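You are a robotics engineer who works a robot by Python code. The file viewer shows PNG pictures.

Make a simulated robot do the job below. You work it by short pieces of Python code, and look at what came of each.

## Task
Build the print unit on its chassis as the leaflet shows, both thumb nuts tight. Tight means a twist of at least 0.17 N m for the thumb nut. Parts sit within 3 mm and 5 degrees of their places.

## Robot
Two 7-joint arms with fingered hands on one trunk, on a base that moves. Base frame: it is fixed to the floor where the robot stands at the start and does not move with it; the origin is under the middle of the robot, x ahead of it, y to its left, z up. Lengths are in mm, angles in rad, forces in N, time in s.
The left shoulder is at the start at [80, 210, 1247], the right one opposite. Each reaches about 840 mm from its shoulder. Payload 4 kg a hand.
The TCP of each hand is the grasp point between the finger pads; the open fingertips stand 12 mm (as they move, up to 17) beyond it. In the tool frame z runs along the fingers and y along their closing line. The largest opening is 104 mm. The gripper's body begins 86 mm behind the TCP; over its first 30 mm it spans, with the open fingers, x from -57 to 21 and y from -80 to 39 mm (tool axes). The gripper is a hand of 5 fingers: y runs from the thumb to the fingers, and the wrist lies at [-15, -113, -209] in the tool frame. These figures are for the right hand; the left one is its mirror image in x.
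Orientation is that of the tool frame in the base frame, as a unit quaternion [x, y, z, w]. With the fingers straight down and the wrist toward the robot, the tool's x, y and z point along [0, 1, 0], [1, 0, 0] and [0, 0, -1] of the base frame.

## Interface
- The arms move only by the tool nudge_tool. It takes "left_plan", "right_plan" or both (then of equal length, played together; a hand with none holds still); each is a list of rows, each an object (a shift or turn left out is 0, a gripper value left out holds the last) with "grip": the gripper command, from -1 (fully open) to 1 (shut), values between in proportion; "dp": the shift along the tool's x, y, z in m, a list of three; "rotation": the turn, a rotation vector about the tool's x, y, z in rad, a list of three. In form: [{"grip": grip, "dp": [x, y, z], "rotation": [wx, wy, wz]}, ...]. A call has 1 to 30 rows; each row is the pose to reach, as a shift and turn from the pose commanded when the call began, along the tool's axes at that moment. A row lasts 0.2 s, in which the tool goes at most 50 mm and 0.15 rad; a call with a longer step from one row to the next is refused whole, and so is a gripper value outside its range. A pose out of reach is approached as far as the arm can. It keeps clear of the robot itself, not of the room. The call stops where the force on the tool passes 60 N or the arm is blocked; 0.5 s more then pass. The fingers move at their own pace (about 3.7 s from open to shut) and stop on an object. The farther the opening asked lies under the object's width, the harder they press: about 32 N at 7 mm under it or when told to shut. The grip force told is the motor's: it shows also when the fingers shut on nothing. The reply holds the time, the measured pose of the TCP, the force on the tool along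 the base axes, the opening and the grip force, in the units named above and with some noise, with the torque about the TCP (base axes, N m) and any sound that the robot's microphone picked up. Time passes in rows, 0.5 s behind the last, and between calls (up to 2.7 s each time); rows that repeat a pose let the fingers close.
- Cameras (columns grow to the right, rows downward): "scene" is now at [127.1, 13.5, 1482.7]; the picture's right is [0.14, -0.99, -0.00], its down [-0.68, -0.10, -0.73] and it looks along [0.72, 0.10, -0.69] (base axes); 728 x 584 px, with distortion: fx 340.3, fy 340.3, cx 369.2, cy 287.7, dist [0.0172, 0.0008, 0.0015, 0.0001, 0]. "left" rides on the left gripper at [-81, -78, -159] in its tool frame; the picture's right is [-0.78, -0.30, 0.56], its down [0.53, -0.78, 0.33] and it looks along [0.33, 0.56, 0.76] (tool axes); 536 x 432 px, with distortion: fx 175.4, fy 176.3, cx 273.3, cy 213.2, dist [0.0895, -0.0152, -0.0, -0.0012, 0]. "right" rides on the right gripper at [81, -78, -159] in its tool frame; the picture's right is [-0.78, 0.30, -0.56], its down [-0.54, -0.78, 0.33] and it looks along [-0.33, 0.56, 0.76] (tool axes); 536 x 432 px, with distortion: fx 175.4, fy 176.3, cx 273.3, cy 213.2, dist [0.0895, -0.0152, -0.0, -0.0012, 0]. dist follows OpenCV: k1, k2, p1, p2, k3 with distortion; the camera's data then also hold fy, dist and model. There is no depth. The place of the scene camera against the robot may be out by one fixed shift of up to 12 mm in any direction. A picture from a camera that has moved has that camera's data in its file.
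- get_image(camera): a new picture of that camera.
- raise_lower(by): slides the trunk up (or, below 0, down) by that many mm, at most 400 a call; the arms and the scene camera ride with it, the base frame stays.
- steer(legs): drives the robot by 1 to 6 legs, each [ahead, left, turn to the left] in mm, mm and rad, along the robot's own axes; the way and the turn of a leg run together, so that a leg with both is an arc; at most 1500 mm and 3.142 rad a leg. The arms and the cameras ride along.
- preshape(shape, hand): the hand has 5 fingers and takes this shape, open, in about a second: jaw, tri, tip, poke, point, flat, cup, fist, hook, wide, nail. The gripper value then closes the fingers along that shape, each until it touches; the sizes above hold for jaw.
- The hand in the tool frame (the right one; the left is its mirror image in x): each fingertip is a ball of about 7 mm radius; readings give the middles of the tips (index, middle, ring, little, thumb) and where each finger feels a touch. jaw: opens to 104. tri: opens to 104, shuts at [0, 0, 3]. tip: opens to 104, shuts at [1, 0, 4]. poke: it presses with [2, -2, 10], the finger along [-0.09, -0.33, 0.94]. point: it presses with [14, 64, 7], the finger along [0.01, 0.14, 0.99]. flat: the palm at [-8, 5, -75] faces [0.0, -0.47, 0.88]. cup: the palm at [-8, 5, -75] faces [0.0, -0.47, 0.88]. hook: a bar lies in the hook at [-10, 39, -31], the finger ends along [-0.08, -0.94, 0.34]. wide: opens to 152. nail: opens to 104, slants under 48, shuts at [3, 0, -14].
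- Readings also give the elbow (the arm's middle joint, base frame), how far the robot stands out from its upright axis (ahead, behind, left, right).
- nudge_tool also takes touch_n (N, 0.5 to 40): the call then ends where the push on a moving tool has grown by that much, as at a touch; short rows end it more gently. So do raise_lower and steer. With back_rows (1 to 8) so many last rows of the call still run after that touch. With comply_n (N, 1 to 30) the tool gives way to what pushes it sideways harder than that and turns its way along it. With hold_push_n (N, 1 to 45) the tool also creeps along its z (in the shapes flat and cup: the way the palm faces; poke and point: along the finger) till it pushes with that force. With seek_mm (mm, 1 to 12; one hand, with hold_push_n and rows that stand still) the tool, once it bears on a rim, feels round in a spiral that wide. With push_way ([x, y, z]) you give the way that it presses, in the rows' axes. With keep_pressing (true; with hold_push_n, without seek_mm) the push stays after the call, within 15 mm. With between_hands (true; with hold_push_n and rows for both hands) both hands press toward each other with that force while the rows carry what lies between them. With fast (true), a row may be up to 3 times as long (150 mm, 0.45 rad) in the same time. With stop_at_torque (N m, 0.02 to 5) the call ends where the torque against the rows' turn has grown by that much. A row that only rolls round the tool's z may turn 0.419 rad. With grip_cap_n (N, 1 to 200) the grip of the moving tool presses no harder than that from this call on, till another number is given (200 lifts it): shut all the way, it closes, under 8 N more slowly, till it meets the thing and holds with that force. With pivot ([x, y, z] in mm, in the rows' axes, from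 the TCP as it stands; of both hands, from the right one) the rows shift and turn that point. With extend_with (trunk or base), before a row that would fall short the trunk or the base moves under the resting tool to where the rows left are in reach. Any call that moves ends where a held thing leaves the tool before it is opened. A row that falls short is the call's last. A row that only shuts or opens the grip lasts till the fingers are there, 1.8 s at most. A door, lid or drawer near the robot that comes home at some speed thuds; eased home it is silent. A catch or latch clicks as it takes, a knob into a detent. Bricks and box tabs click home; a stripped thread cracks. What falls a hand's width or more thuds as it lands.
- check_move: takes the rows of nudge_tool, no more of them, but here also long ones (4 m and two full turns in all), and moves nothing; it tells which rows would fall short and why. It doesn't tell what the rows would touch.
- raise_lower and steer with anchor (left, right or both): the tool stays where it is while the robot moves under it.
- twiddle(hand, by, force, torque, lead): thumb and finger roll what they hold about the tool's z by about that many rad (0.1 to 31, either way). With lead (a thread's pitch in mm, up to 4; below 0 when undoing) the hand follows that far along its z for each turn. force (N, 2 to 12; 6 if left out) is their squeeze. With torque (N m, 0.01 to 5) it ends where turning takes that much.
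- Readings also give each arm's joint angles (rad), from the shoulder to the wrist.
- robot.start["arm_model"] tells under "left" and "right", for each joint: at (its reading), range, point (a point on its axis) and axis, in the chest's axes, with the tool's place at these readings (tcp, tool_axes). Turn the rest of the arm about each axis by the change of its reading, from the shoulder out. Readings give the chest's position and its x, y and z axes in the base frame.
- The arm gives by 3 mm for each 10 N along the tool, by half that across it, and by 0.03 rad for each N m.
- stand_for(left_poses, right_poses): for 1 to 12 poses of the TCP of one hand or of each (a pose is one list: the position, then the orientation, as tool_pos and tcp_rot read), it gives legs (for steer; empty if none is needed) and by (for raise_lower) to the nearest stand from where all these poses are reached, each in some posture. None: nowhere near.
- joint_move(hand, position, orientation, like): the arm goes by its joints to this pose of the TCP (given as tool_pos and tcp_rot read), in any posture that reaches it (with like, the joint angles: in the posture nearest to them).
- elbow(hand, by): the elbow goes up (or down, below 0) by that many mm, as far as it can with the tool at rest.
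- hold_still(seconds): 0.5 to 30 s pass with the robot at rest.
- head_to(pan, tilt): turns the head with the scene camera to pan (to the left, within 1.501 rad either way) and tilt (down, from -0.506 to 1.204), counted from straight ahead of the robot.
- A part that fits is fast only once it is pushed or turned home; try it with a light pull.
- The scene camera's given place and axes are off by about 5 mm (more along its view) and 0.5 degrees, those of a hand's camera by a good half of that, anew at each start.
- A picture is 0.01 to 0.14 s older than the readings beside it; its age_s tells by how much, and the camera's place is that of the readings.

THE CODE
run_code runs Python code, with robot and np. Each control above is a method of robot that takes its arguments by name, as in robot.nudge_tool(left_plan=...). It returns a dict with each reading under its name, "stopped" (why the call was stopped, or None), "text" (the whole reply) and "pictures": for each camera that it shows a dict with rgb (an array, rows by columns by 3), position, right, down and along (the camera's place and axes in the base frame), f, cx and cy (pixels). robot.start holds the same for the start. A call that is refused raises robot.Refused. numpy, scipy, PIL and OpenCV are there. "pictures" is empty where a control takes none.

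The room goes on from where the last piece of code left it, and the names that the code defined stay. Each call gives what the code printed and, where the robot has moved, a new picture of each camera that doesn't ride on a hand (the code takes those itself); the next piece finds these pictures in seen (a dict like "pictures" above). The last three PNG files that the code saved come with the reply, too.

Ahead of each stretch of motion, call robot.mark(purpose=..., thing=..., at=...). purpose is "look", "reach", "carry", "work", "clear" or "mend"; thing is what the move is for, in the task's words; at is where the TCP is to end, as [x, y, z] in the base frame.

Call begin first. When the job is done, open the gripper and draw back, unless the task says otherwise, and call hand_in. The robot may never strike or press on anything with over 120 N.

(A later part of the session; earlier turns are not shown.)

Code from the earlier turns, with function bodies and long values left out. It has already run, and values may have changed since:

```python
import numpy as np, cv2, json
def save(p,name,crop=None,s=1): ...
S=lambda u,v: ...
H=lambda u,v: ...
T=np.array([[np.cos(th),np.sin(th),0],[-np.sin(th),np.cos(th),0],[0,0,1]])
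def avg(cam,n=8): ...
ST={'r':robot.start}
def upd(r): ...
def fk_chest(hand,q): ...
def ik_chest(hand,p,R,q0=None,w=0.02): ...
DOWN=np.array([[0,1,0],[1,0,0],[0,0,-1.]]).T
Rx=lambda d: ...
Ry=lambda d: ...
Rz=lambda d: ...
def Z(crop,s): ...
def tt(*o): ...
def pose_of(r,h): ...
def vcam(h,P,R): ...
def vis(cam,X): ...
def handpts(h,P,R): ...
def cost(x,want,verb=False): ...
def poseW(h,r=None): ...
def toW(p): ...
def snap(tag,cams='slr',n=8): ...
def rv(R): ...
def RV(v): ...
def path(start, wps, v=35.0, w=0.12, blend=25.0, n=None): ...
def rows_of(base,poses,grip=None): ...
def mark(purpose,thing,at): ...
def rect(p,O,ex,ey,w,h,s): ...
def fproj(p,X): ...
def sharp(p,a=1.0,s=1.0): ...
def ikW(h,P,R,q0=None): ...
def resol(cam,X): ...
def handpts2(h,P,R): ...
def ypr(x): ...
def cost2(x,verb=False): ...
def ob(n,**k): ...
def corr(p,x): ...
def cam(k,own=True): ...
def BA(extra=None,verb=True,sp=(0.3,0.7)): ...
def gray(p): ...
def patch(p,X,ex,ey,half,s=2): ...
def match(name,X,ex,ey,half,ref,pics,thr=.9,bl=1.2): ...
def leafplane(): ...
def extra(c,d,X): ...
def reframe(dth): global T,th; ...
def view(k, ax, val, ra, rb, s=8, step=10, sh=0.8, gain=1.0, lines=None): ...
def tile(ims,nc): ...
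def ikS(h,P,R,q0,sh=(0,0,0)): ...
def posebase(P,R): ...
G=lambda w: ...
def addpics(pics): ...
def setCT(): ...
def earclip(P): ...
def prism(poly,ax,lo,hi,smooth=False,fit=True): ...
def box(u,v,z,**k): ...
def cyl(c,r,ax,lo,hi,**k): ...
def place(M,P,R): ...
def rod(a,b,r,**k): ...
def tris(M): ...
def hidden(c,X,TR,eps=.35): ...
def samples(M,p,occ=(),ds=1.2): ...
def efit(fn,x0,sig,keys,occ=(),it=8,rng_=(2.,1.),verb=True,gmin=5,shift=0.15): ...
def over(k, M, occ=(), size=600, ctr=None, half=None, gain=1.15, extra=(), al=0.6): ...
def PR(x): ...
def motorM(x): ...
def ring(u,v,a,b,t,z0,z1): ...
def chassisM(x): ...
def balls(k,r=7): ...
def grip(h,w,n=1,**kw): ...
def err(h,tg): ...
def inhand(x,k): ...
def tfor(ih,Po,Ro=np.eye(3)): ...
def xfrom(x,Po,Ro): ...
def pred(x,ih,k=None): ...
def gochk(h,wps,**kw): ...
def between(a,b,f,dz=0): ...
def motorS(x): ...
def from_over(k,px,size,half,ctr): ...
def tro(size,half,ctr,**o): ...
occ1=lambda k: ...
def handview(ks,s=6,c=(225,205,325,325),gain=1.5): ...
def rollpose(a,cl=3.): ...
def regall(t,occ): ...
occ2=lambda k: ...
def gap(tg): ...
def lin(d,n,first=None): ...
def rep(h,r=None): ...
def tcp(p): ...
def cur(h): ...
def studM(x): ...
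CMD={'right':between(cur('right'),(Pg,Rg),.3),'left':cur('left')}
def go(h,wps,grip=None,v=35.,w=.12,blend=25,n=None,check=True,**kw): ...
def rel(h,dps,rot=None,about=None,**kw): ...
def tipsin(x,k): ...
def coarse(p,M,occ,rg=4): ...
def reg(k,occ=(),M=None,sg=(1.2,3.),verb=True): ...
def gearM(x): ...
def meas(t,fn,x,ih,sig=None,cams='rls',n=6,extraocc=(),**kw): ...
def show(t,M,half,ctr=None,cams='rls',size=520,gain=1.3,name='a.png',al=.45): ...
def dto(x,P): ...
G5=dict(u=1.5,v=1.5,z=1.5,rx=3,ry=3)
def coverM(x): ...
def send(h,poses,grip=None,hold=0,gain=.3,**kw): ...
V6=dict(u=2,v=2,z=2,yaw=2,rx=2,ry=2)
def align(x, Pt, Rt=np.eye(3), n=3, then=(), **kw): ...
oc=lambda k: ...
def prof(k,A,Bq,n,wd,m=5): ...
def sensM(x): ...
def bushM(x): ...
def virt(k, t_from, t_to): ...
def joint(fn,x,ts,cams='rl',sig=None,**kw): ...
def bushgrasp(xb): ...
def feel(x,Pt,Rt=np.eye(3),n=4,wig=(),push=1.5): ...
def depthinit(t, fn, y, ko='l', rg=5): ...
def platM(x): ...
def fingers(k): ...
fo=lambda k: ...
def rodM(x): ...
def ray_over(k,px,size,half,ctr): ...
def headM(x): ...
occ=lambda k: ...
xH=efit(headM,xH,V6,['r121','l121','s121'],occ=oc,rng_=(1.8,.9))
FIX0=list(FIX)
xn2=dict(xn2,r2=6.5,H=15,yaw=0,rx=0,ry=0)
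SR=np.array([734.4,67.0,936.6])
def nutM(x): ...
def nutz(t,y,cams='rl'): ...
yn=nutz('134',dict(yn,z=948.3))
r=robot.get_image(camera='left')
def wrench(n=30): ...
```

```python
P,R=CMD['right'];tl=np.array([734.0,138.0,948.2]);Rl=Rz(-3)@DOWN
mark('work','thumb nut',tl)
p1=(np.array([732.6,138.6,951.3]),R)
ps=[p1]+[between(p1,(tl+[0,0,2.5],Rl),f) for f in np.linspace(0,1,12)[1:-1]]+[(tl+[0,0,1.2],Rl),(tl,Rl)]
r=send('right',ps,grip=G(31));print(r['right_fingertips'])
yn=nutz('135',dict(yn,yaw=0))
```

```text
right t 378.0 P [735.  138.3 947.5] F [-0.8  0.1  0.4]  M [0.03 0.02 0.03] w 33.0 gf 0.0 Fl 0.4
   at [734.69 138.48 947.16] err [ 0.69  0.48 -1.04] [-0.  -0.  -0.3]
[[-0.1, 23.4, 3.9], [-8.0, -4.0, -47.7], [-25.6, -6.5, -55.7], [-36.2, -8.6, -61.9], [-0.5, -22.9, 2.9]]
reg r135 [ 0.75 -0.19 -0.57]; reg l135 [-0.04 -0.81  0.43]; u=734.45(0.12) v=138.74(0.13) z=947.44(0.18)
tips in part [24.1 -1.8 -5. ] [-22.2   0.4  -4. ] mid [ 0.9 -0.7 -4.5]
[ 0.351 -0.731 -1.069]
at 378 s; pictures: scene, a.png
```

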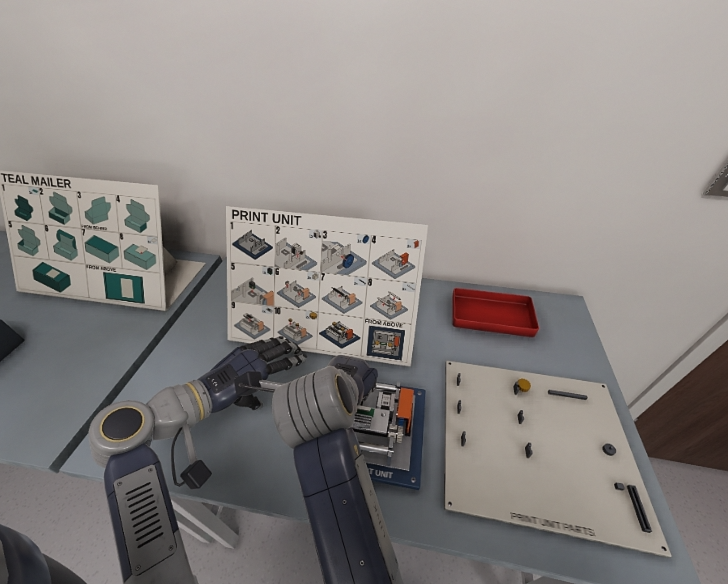

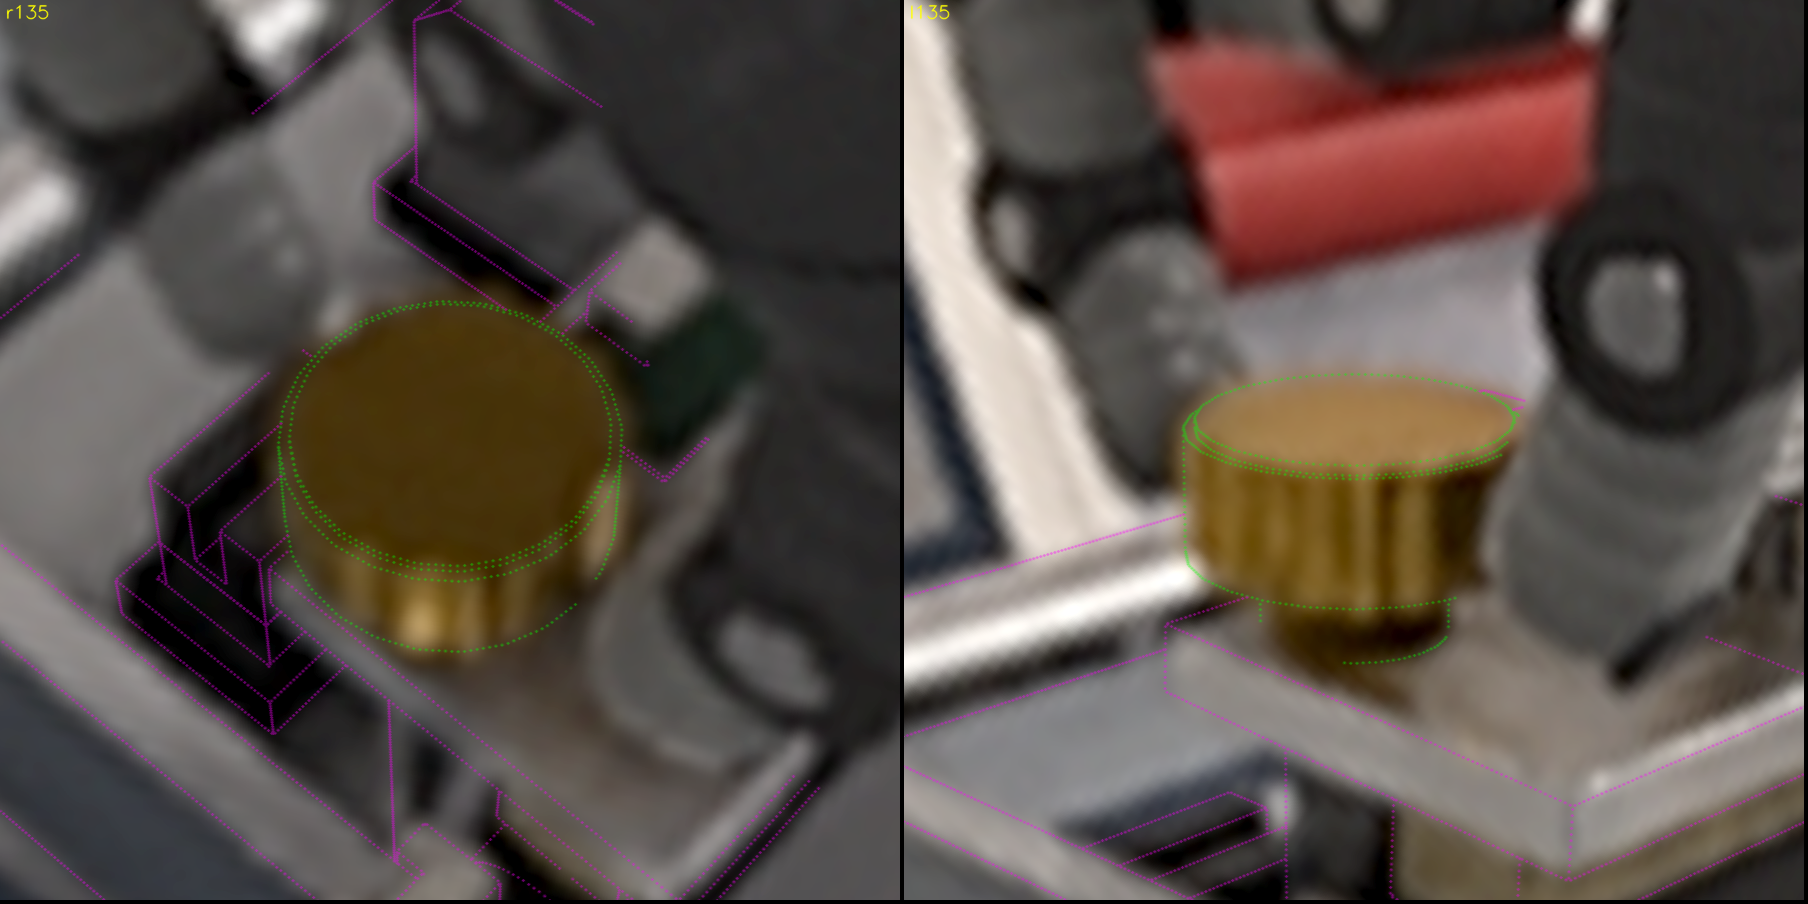

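```python
r=grip('right',0,2,grip_cap_n=24)
snap('136','rl',6)
r=rel('right',[(0,0,0)]*20,rot=[0,0,-50],stop_at_torque=.2);print(r['right_fingertips'])
def hyaw(): R=cur('right')[1];return round(float(np.degrees(np.arctan2(R[1,1],R[0,1]))),1)
print('yaw',hyaw())
yn=nutz('137',yn)
```

```text
right t 379.7 P [735.  138.1 947.2] F [0.2 0.2 0. ] mean [ 0.1 -0.1 -0.2] M [-0.03  0.03  0.01] w 19.2 gf 23.5 Fl 0.5
   | right_touch: [[0.1, 11.9, 3.2], -, -, -, [-0.4, -11.9, 2.4]]
   tips [0.7, 16.1, 2.5] [-0.4, -17.0, 2.2]
right t 385.1 P [732.  135.5 947.8] F [-2.9 -3.5  1.5]  M [-0.01 -0.03  0.23] w 17.2 gf 23.7 Fl 0.5
   | right_touch: [[0.8, 10.8, 2.7], -, -, -, [2.4, -12.1, 2.3]]
   | stopped in row 14 (right hand): the torque grew by the amount asked; the commanded pose is now the measured one
   at [732.08 135.8  947.16] err [-2.13 -2.35 -0.73] [-0.1  0.2 18.1]
[[0.1, 15.0, 2.6], [-8.1, -3.8, -57.9], [-25.6, -5.1, -65.1], [-36.8, -5.5, -70.7], [0.0, -16.0, 1.8]]
yaw -34.9
reg r137 [ 0.59 -1.02 -0.47]; reg l137 [-0.08 -0.81  0.43]; u=734.44(0.12) v=138.68(0.13) z=947.55(0.24)
tips in part [ 10.6 -12.2  -4. ] [-14.9   5.4  -3.1] mid [-2.1 -3.4 -3.6]
[ 4.037 -0.696 -1.381]
at 385 s; pictures: scene, a.png
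```

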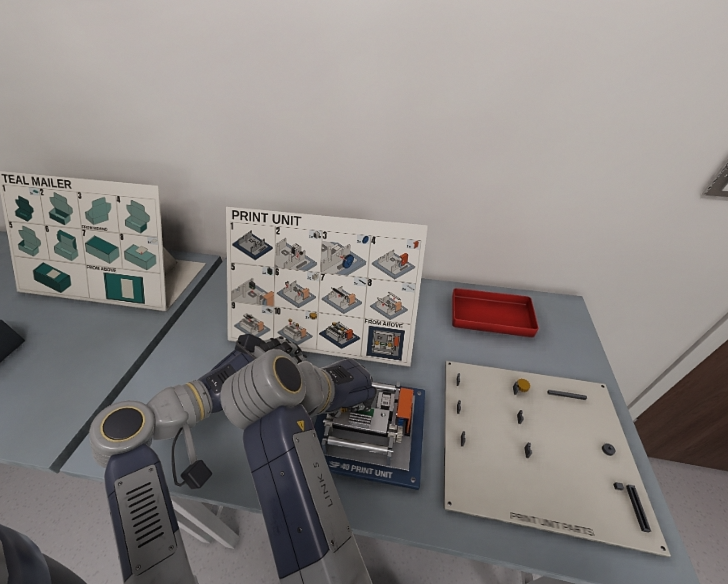

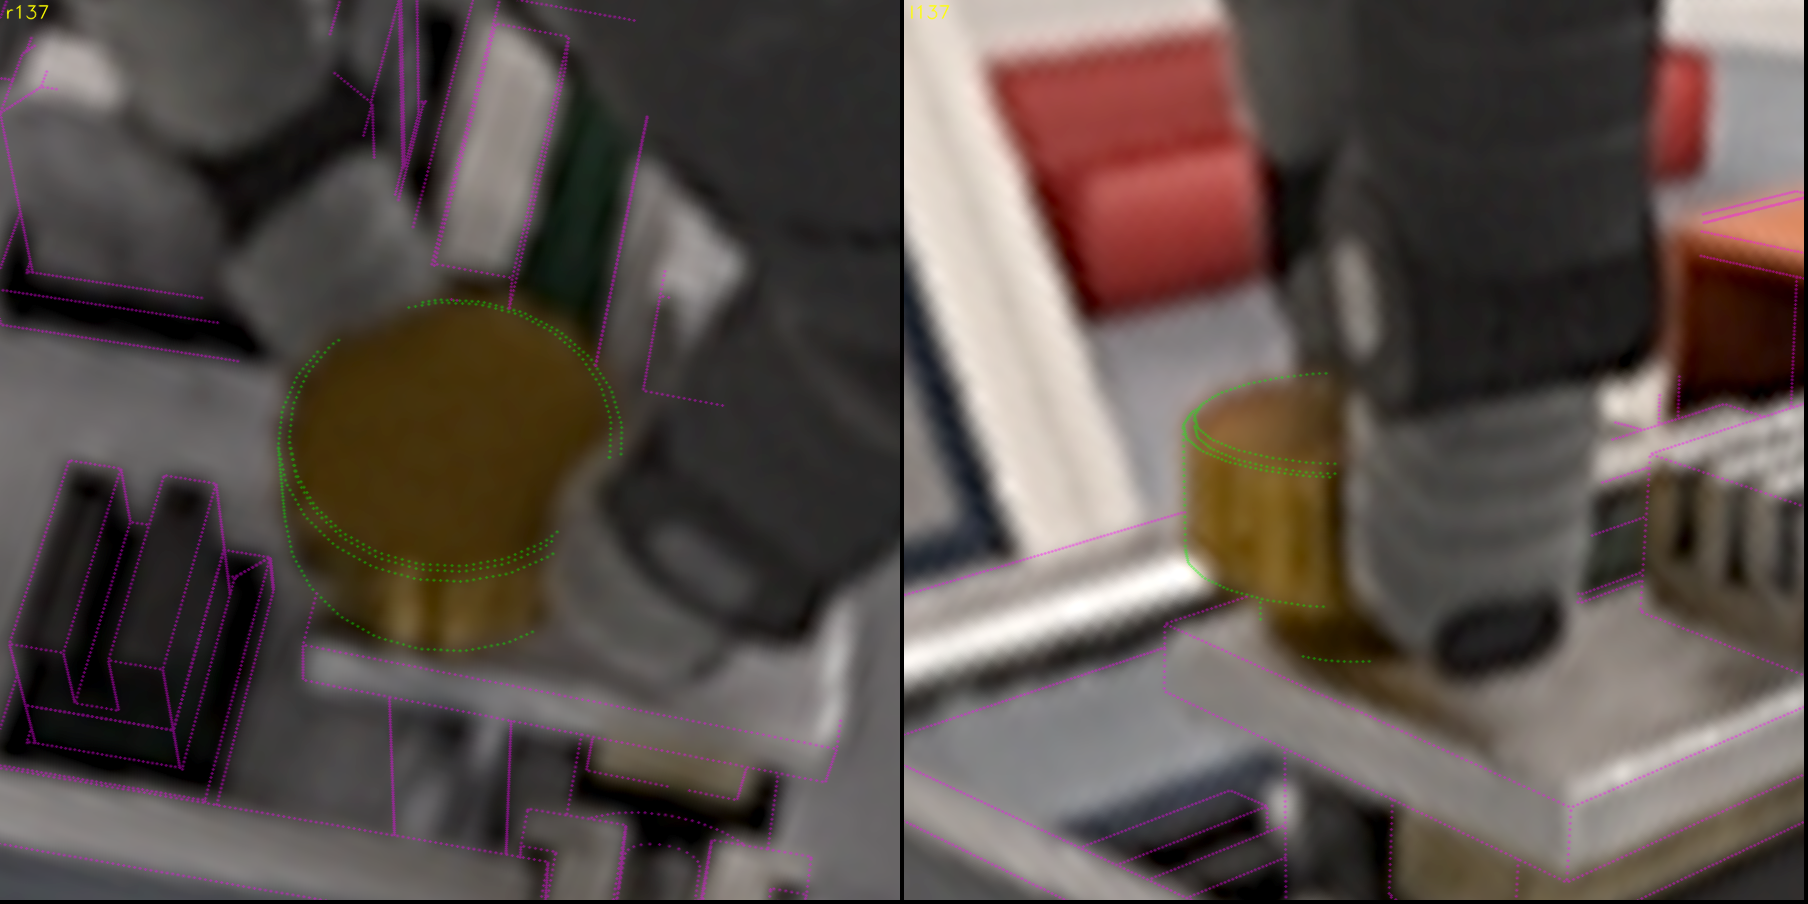

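```python
def tq(n,ih):
    o=[]
    for i in range(n):
        r=upd(robot.hold_still(seconds=.5));F=T@r['right_mean force'];M=T@r['right_moment'];d=cur('right')[1]@ih[0]/1000
        o.append(M[2]-np.cross(d,F)[2]);print(r['clock'],F.round(1),M.round(3),round(o[-1],3),[l for l in r['text'].split('\n') if 'sound' in l or 'mean' in l and 'force' not in l])
    print('mean',np.mean(o).round(3));return o
o=tq(3,inhand(yn,'r137'))
```

```text
385.6 [-3.  -3.8  0.4] [-0.016  0.015  0.23 ] 0.225 []
386.1 [-3.2 -3.6  0. ] [ 0.01  -0.003  0.24 ] 0.234 []
386.6 [-3.2 -3.6  0.4] [-0.003 -0.01   0.22 ] 0.215 []
mean 0.225
at 387 s; pictures: scene
```

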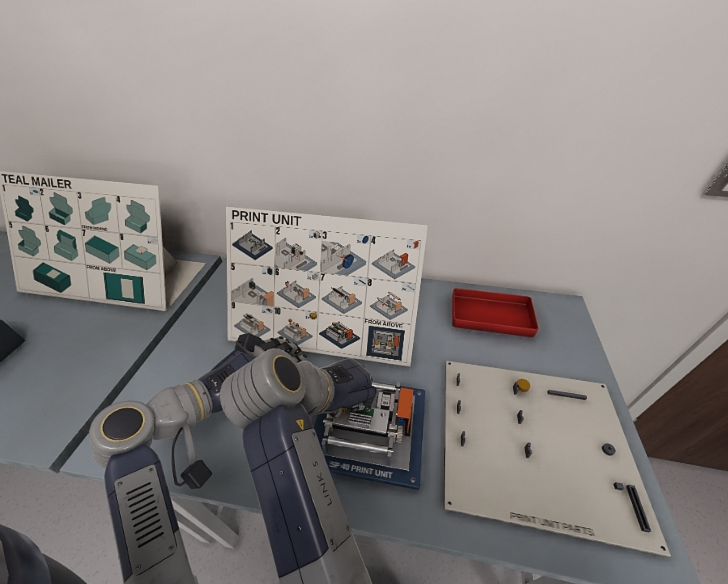

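```python
xL=dict(yn,z=947.4)
P,R=CMD['right']
mark('clear','thumb nut',P+[0,0,32])
r=grip('right',33,1)
r=rel('right',[(0,0,6),(0,0,18),(1,-3,32)])
Rn=Rz(35)@DOWN
xn2=dict(xn2,z=884.3)
tn=np.array([868.6,-197.6,879.8])-Rn@np.array([.8,-.2,3.3]);print(tn)
mark('reach','thumb nut',tn)
snap('138','rl',6)
r=go('right',[(np.array([750,60,990.]),Rz(-15)@DOWN),(np.array([820,-110,975.]),Rz(20)@DOWN),(tn+[-2,3,48],Rn),(tn+[0,0,19],Rn)],v=34,blend=22,grip_cap_n=11);print(r['right_fingertips'])
snap('139','rsl',6)
y=efit(nutM,xn2,dict(u=2,v=2,z=.3),['r139'],occ=fingers,rng_=(2.5,1.2))
save(tile([over(k,nutM(y),occ=fo,size=700,half=40,gain=1.3,al=.45) for k in ['r139','s139']],2),'a.png')
print(tipsin(y,'r139')[0])
```

```text
right t 388.8 P [732.1 135.7 947.8] F [-0.8  0.4 -0.3] mean [-2.1 -2.3  0.1] M [-0.03  0.01  0.  ] w 36.1 gf 0.1 Fl 1.0
   tips [0.2, 24.5, 3.8] [0.2, -25.7, 2.7]
right t 389.8 P [732.9 133.4 978.1] F [-0.3  0.3 -0.1]  M [ 0.01  0.05 -0.01] w 36.0 gf 0.1 Fl 0.7
   at [733.09 133.51 978.42] err [ 0.01  0.71 -0.74] [-0.2  0.1 -0.2]
[ 869.223 -198.141  883.1  ]
right t 393.8 P [ 866.9 -199.2  901.4] F [ 0.1  0.1 -0.2]  M [ 0.02  0.01 -0.01] w 36.0 gf 0.0 Fl 0.9
   at [ 866.61 -198.68  901.9 ] err [-2.61 -0.54 -0.2 ] [ 0.2  0.2 -0.4]
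[[0.2, 24.5, 3.8], [-8.8, -4.5, -46.3], [-25.1, -7.1, -55.9], [-36.7, -7.4, -61.7], [0.2, -25.7, 2.7]]
u=868.59(0.32) v=-197.22(0.23) z=884.35(0.29)
tips in part [17.8 13.2 14.2] [-23.5 -15.4  15.4] mid [-2.9 -1.1 14.8]
[-0.596  2.397 18.049]
at 394 s; pictures: scene, a.png
```

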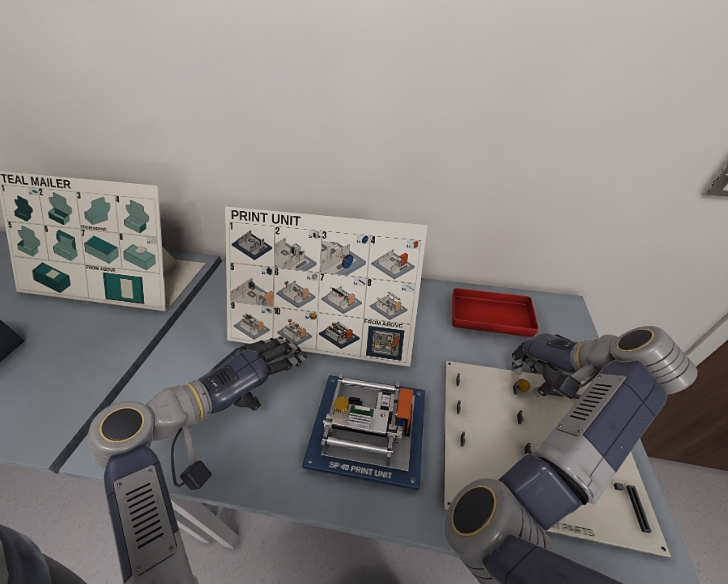

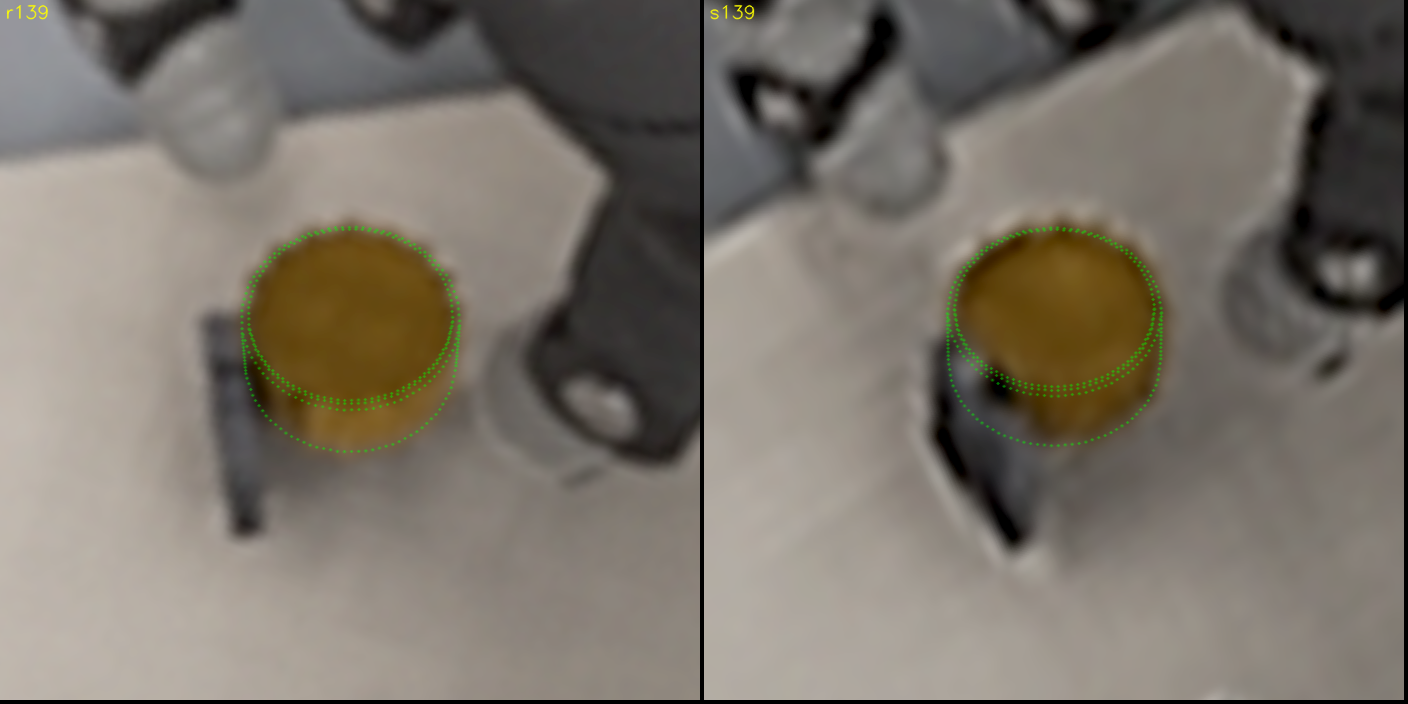

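```python
xn2=y;P,R=CMD['right'];print(P,T@ST['r']['right_elbow'],ST['r']['right_joint angles'])
d=np.array([869.6,-198.3,883.8])-P
r=rel('right',[d*[.6,.6,.22],d*[1,1,.52],d*[1,1,.8],d],grip=G(32));print(r['right_fingertips'])
snap('140','rs',6)
y=efit(nutM,xn2,dict(u=2,v=2,z=.3),['r140'],occ=fingers,rng_=(2.5,1.2))
save(tile([over(k,nutM(y),occ=fo,size=700,half=35,gain=1.3,al=.45) for k in ['r140','s140']],2),'a.png')
print(tipsin(y,'r140')[0]);save(handview(['r135','r140'],s=8,c=(235,220,315,300)),'b.png')
```

```text
[ 868.439 -198.303  902.041] [ 569.715  -86.693 1018.   ] [-0.473, 0.7, 1.101, 1.541, -0.017, -1.632, -1.192]
right t 395.0 P [ 868.2 -197.9  882.8] F [ 0.2  0.3 -0.4]  M [-0.01  0.   -0.01] w 31.2 gf 0.0 Fl 0.6
   at [ 867.97 -197.85  883.07] err [-1.63  0.45 -0.73] [ 0.1  0.2 -0.3]
[[-0.2, 23.4, 4.0], [-8.8, -4.5, -46.3], [-24.4, -6.8, -55.4], [-37.1, -7.7, -61.9], [-0.2, -23.9, 3.1]]
u=867.71(0.31) v=-197.28(0.21) z=884.37(0.29)
tips in part [19.4 12.6 -5.1] [-19.6 -14.3  -4.1] mid [-0.1 -0.8 -4.6]
[ 0.472  0.298 -1.025]
at 395 s; pictures: scene, a.png, b.png
```

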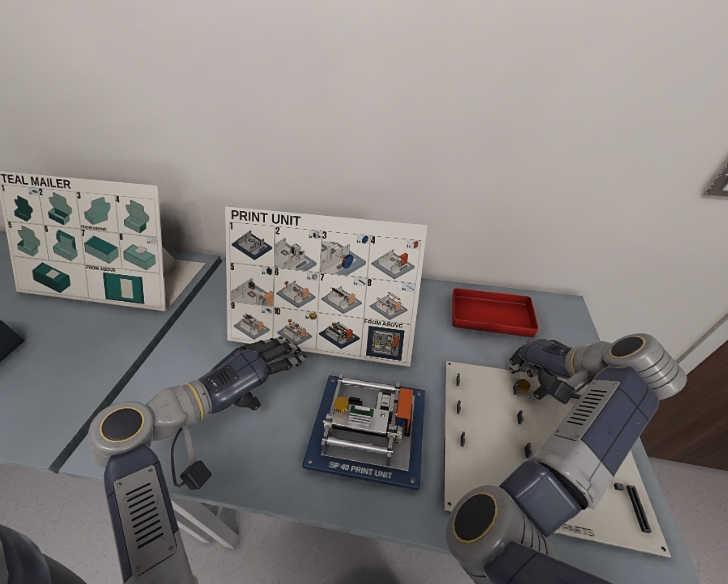

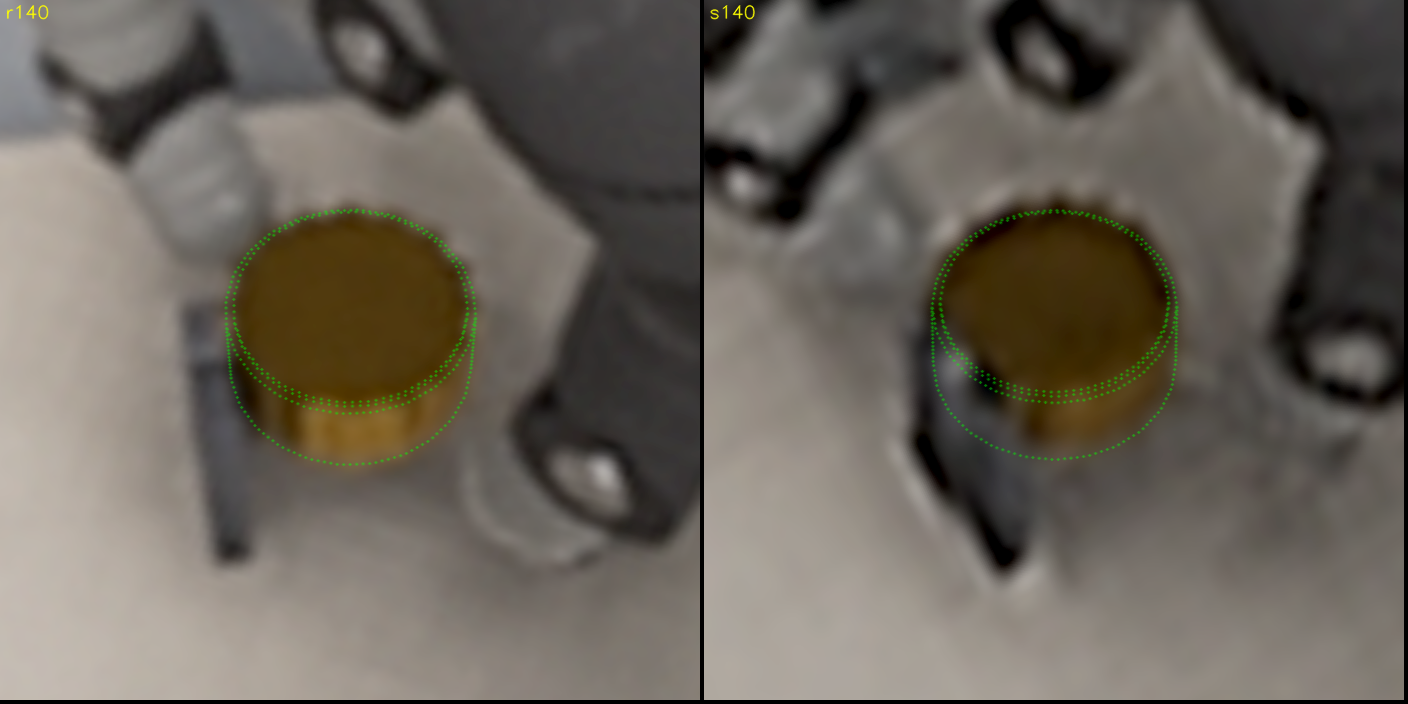

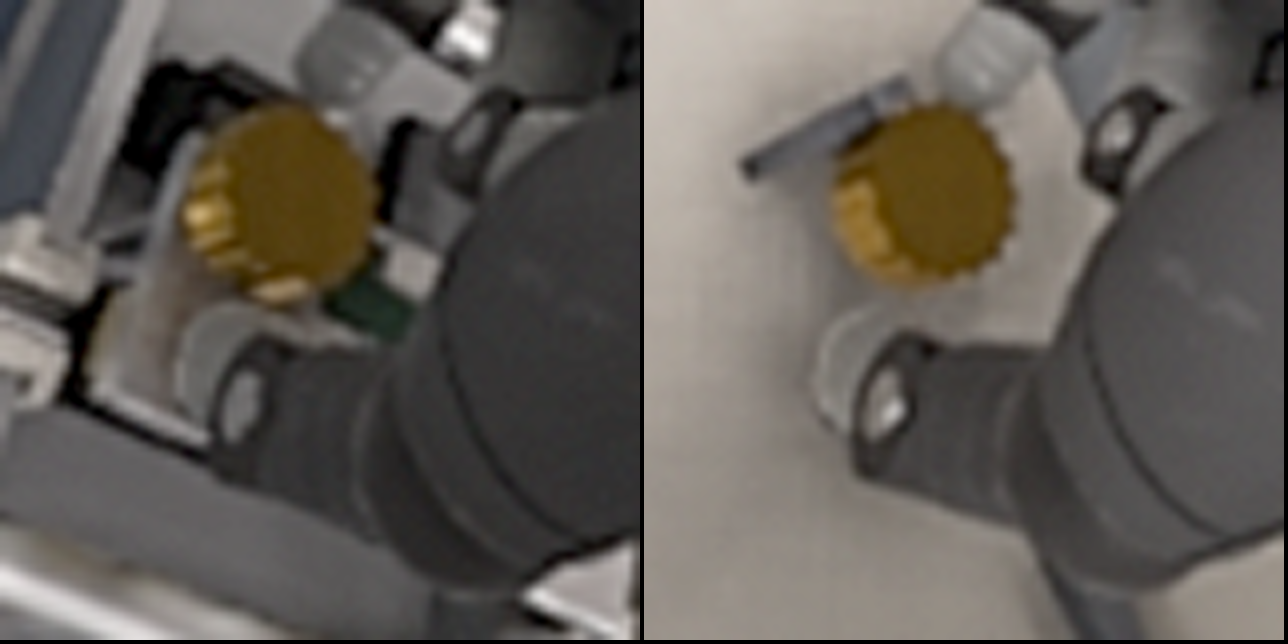

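```python
xn2=y
r=grip('right',0,2,grip_cap_n=11);print(r['right_fingertips'])
snap('141','r',6)
y=efit(nutM,xn2,dict(u=2,v=2,z=.3),['r141'],occ=fingers,rng_=(2.5,1.2));ihn=tipsin(y,'r141');print(ihn[0])
FIX=list(FIX0)
for t in('138','139'):
    for k in (['r138','l138'] if t=='138' else ['l139','s139']): reg(k,lambda k:fingers(k)+headM(xH)+nutM(xL),sg=(1,3) if k[0]!='s' else (.5,1))
xH2=efit(headM,xH,V6,['r138','l139','s139'],occ=lambda k:fingers(k)+FIX0+nutM(xL),rng_=(1.5,.9))
xL2=efit(nutM,xL,G5,['r138','l139','s139'],occ=lambda k:fingers(k)+FIX0+headM(xH),rng_=(1.5,.9))
FIX=FIX0+headM(xH2)+nutM(xL2)
save(tile([over(k,headM(xH2)+nutM(xL2),occ=fo,extra=FIX0,size=660,half=58,gain=1.3,al=.35) for k in ['r138','l139','s139']],3),'a.png')
P,R=CMD['right']
for a in (25,35,40):
    wp=[(P+[0,0,30],R),tfor(ihn,(790,-70,968),Rz(a*.6)),tfor(ihn,(734.4,64,972),Rz(a)),tfor(ihn,SR+[0,0,16],Rz(a)),tfor(ihn,SR+[0,0,12],Rz(-55))]
    go('right',wp,v=30,w=.14,blend=12,check='only')
```

```text
right t 396.5 P [ 868.3 -197.9  882.8] F [-0.1  0.6 -0.4] mean [ 0.2  0.1 -0.1] M [-0.01 -0.03 -0.01] w 20.3 gf 11.0 Fl 0.9
   | right_touch: [[-0.2, 11.6, 4.2], -, -, -, [1.0, -12.3, 2.9]]
   tips [0.2, 17.6, 4.3] [-0.1, -16.7, 3.1]
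[[0.2, 17.6, 4.3], [-9.0, -3.8, -54.1], [-25.3, -6.8, -61.9], [-36.3, -7.4, -67.9], [-0.1, -16.7, 3.1]]
u=867.17(0.32) v=-197.96(0.21) z=884.42(0.29)
tips in part [14.9 10.2 -5.5] [-13.1  -9.5  -4.2] mid [ 0.9  0.4 -4.8]
[ 0.286 -0.532 -1.135]
reg r138 [ 0.28 -0.1  -0.8 ]; reg l138 [-0.32 -0.23  0.89]; reg l139 [-0.38 -0.29  0.93]; reg s139 [ 0.15 -0.29 -0.43]; u=733.62(0.14) v=103.00(0.17) z=932.22(0.19) yaw=-0.74(0.13) rx=-0.29(0.11) ry=-1.39(0.21)
u=734.21(0.18) v=138.96(0.20) z=948.08(0.21) rx=-0.26(0.68) ry=-0.41(0.67)
24 every row is in reach
26 every row is in reach
26 every row is in reach
at 397 s; pictures: scene, a.png
```

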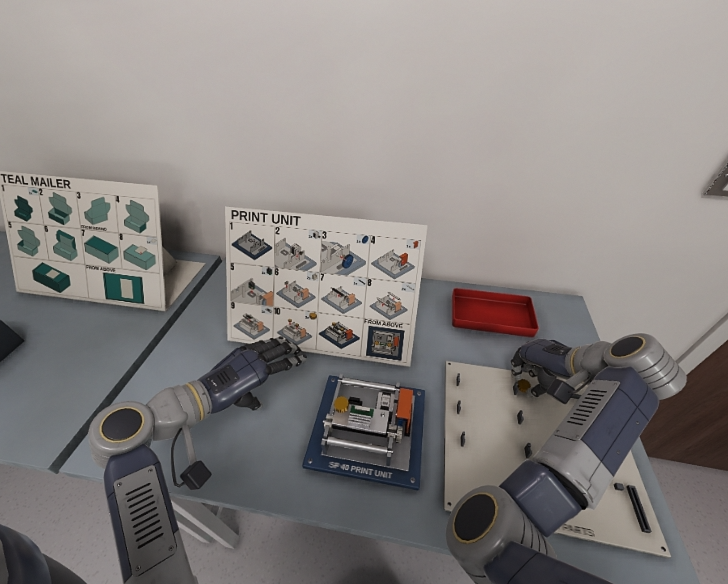

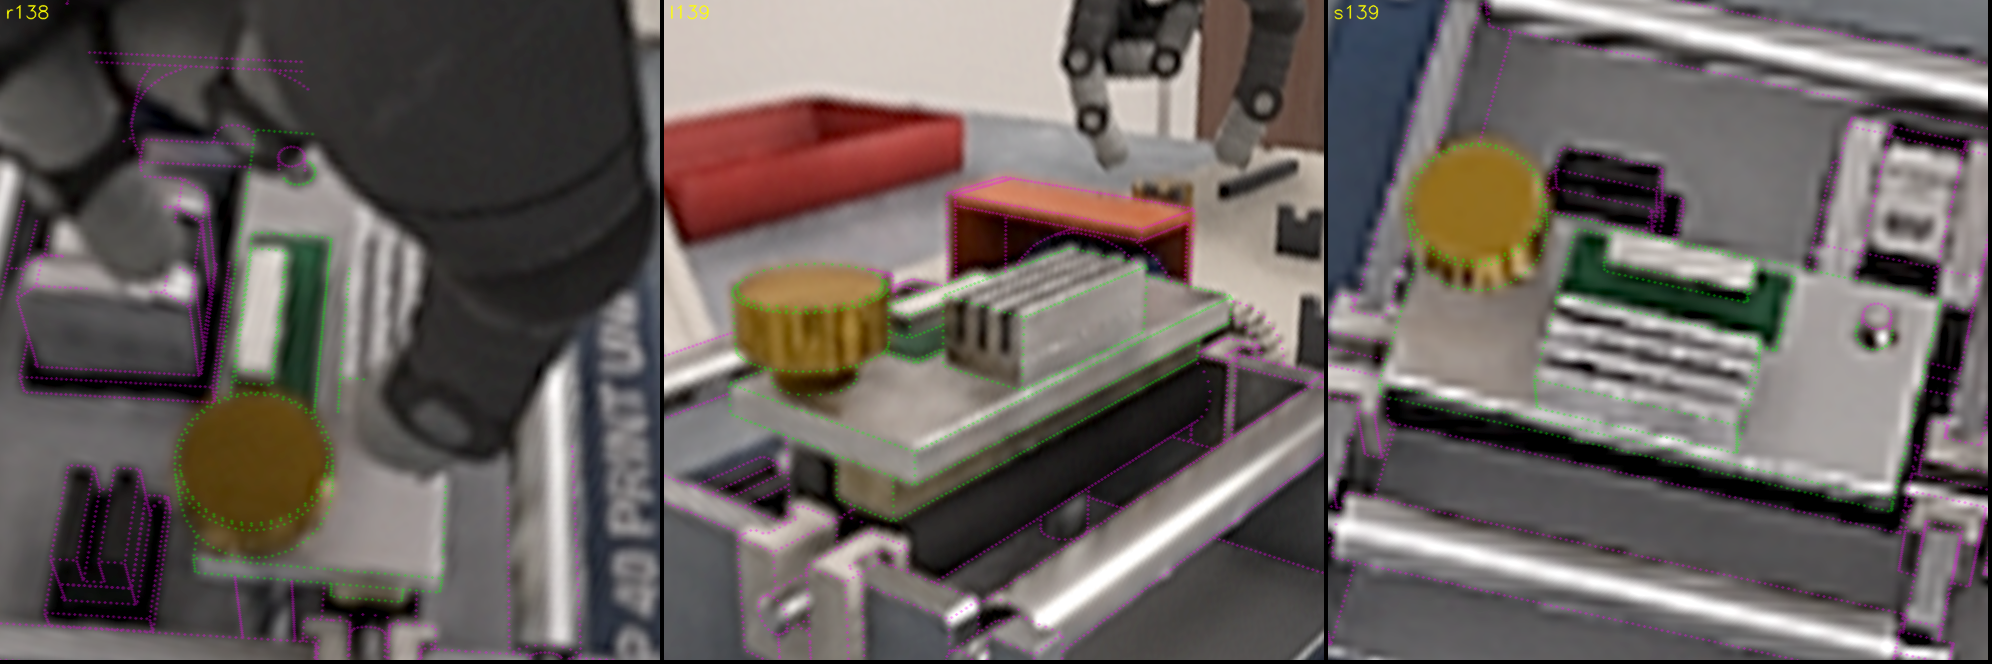

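```python
P,R=CMD['right'];a=35
mark('carry','thumb nut',tfor(ihn,SR+[0,0,15.4],Rz(a))[0])
wp=[(P+[0,0,32],R),tfor(ihn,(790,-70,968),Rz(a*.6)),tfor(ihn,(734.4,64,973),Rz(a)),tfor(ihn,SR+[0,0,21.5],Rz(a))]
r=go('right',wp,v=28,blend=10)
ihn=(ihn[0],ihn[1]@Rz(-a))
NG=dict(u=1.5,v=1.5,z=1.5,rx=1.5,ry=1.5)
y=meas('142',nutM,xn2,ihn,NG,cams='rls',rng_=(2.5,1.0))
show('142',nutM(y),30,ctr=(734.4,67,945),cams='rls',size=660,al=.4)
```

```text
right t 400.4 P [735.4  69.8 956.1] F [ 0.5 -1.4 -1.7]  M [-0.04  0.02  0.01] w 19.9 gf 10.6 Fl 0.8
   | right_touch: [[-0.1, 11.8, 4.0], -, -, -, [0.9, -11.0, 3.6]]
   at [735.01  69.55 956.14] err [ 0.17  2.15 -0.83] [ 0.   0.1 -0.3]
reg r142 [ 0.06  0.17 -0.56]; reg l142 [-0.31 -0.11  0.83]; reg s142 [-0.07 -0.26 -0.45]; pred u=734.23 v=69.22 z=956.77 yaw=-0.17 rx=-0.08 ry=0.00
u=734.16(0.17) v=69.27(0.17) z=956.97(0.19) rx=-0.36(0.69) ry=-0.46(0.63)
at 400 s; pictures: scene, a.png
```

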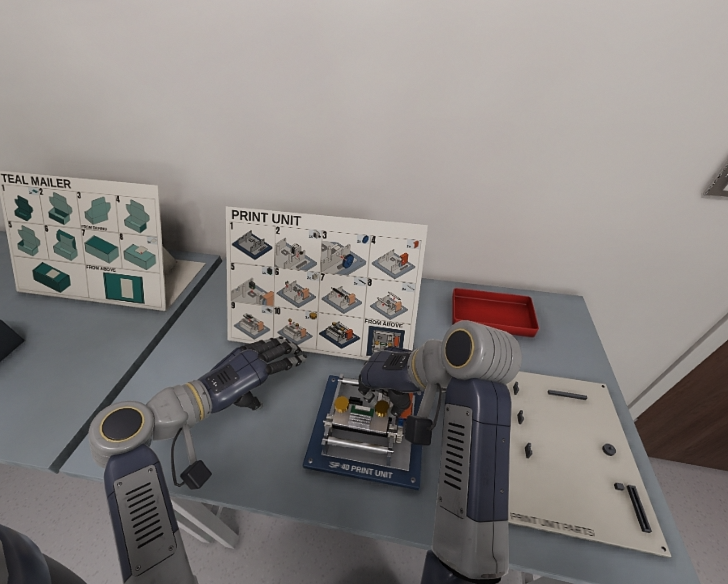

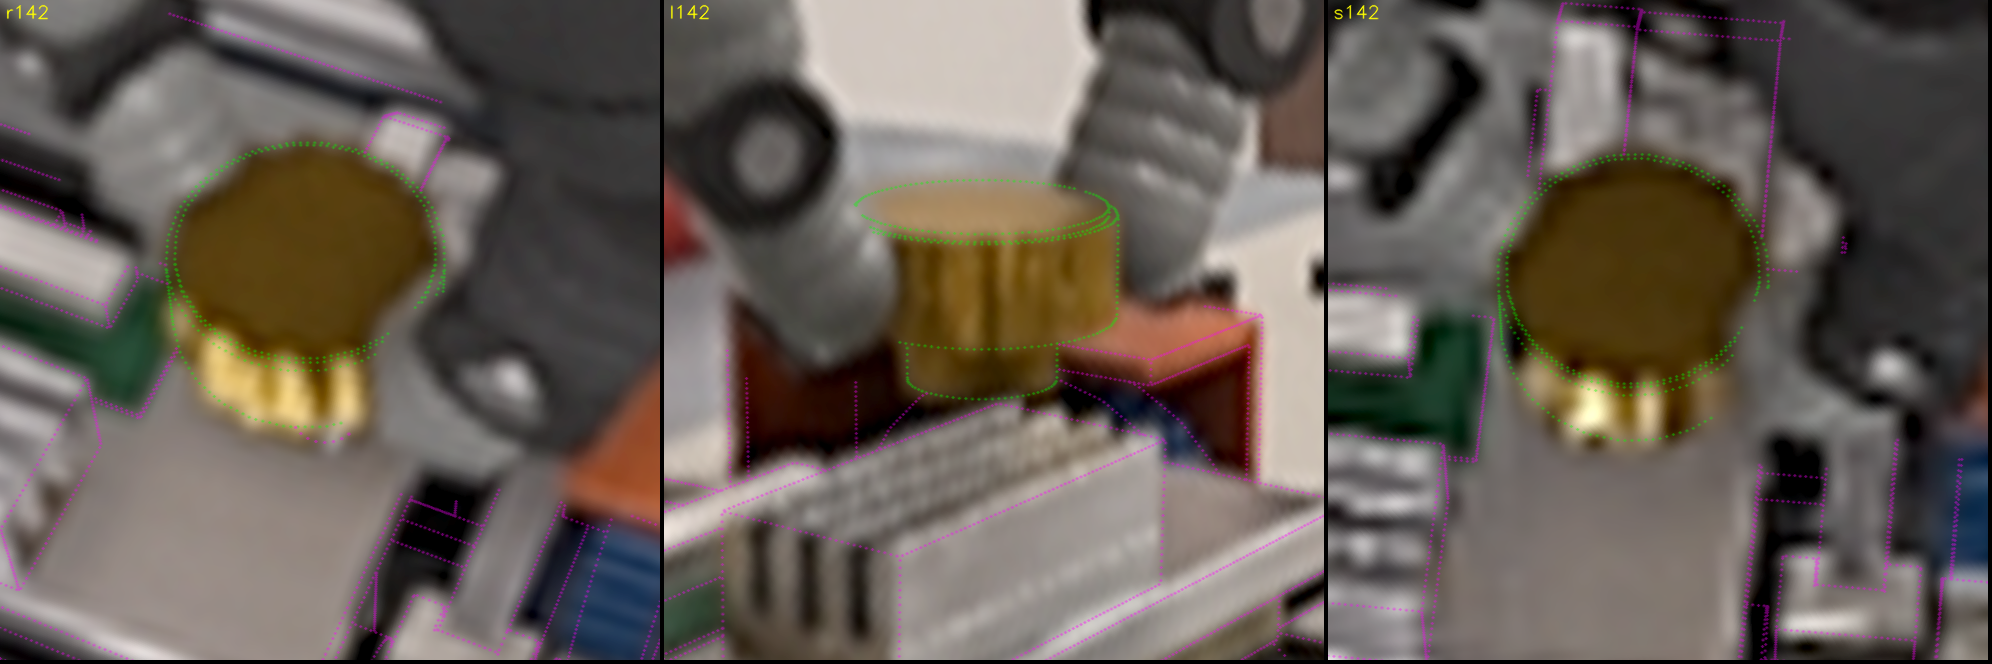

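```python
ihn=tipsin(y,'r142');print(ihn[0])
r=rel('right',lin((.2,-1.9,-2.5),3))
y=meas('143',nutM,xn2,ihn,NG,cams='rls',rng_=(2,.8))
show('143',nutM(y),30,ctr=(734.4,67,945),cams='rls',size=660,al=.4)
```

```text
tips in part [ 6.4 16.9 -5.6] [ -5.3 -15.3  -4.4] mid [ 0.6  0.8 -5. ]
[ 0.364 -0.514 -1.33 ]
right t 401.5 P [735.5  67.8 954.6] F [-0.8  0.   0. ]  M [0.02 0.01 0.  ] w 21.1 gf 10.9 Fl 0.8
   | right_touch: [[-0.3, 11.8, 3.9], -, -, -, [0.0, -11.0, 1.9]]
   at [735.28  67.86 954.24] err [0.18 1.71 0.02] [ 0.   0.1 -0.1]
reg r143 [-0.6  -0.77 -1.68]; reg l143 [-0.36 -0.08  0.94]; reg s143 [-0.11 -0.24 -0.55]; pred u=733.97 v=67.03 z=953.58 yaw=-0.16 rx=-0.42 ry=-0.39
u=734.33(0.18) v=66.86(0.17) z=954.23(0.20) rx=-1.31(0.70) ry=1.34(0.61)
at 401 s; pictures: scene, a.png
```

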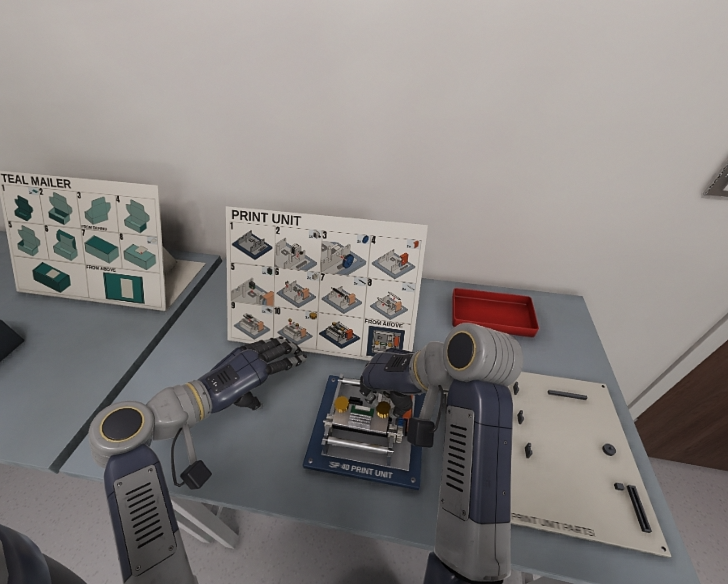

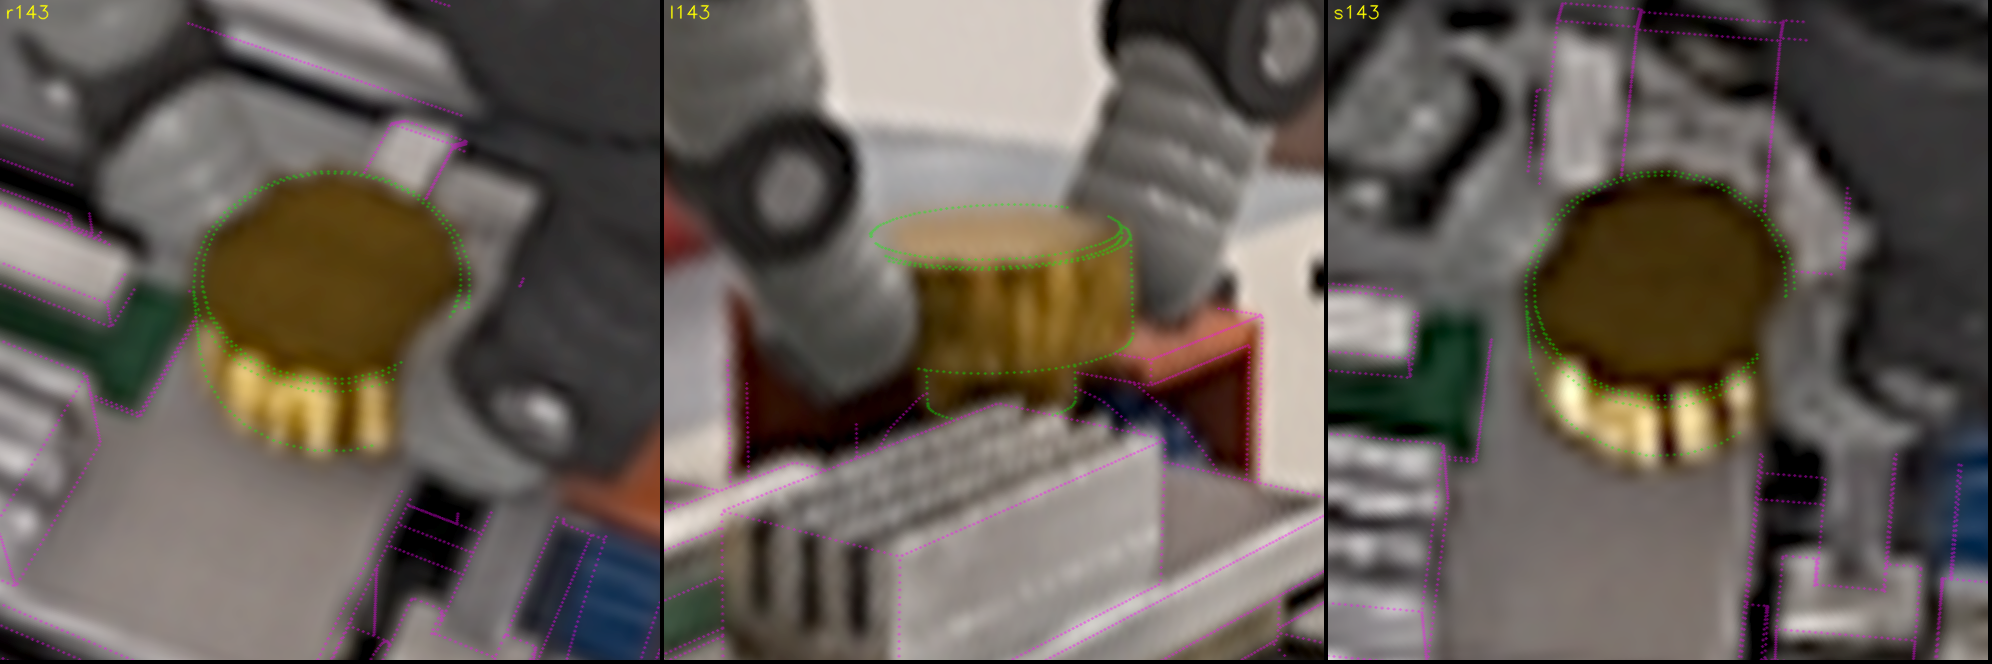

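```python
r=rel('right',[(.1,-.2,-z) for z in (.8,1.6,2.3,3.0,3.7,4.4,5.1)],touch_n=2)
y=meas('144',nutM,xn2,ihn,NG,cams='rls',rng_=(2,.8))
show('144',nutM(y),30,ctr=(734.4,67,945),cams='rls',size=660,al=.4)
```

```text
right t 403.0 P [735.1  66.9 951.6] F [-1.9  0.5 -1.3]  M [ 0.07 -0.01 -0.02] w 21.1 gf 10.9 Fl 0.8
   | right_touch: [[-0.3, 13.6, 3.9], -, -, -, [0.0, -10.8, 2.1]]
   | stopped in row 5 (right hand): the force on the tool changed by as much as was asked; the commanded pose now lies on the row's line, as far along as the tool got
   at [735.22  66.66 951.57] err [-0.03  0.2   2.45] [ 0.1  0.  -0.1]
reg r144 [-0.91  0.77 -1.04]; reg l144 [-0.33 -0.07  0.91]; reg s144 [-0.12 -0.2  -0.48]; pred u=733.86 v=67.03 z=951.91 yaw=-0.15 rx=-0.38 ry=-0.44
u=734.13(0.18) v=67.13(0.17) z=952.18(0.20) rx=-0.09(0.66) ry=0.33(0.61)
at 403 s; pictures: scene, a.png
```

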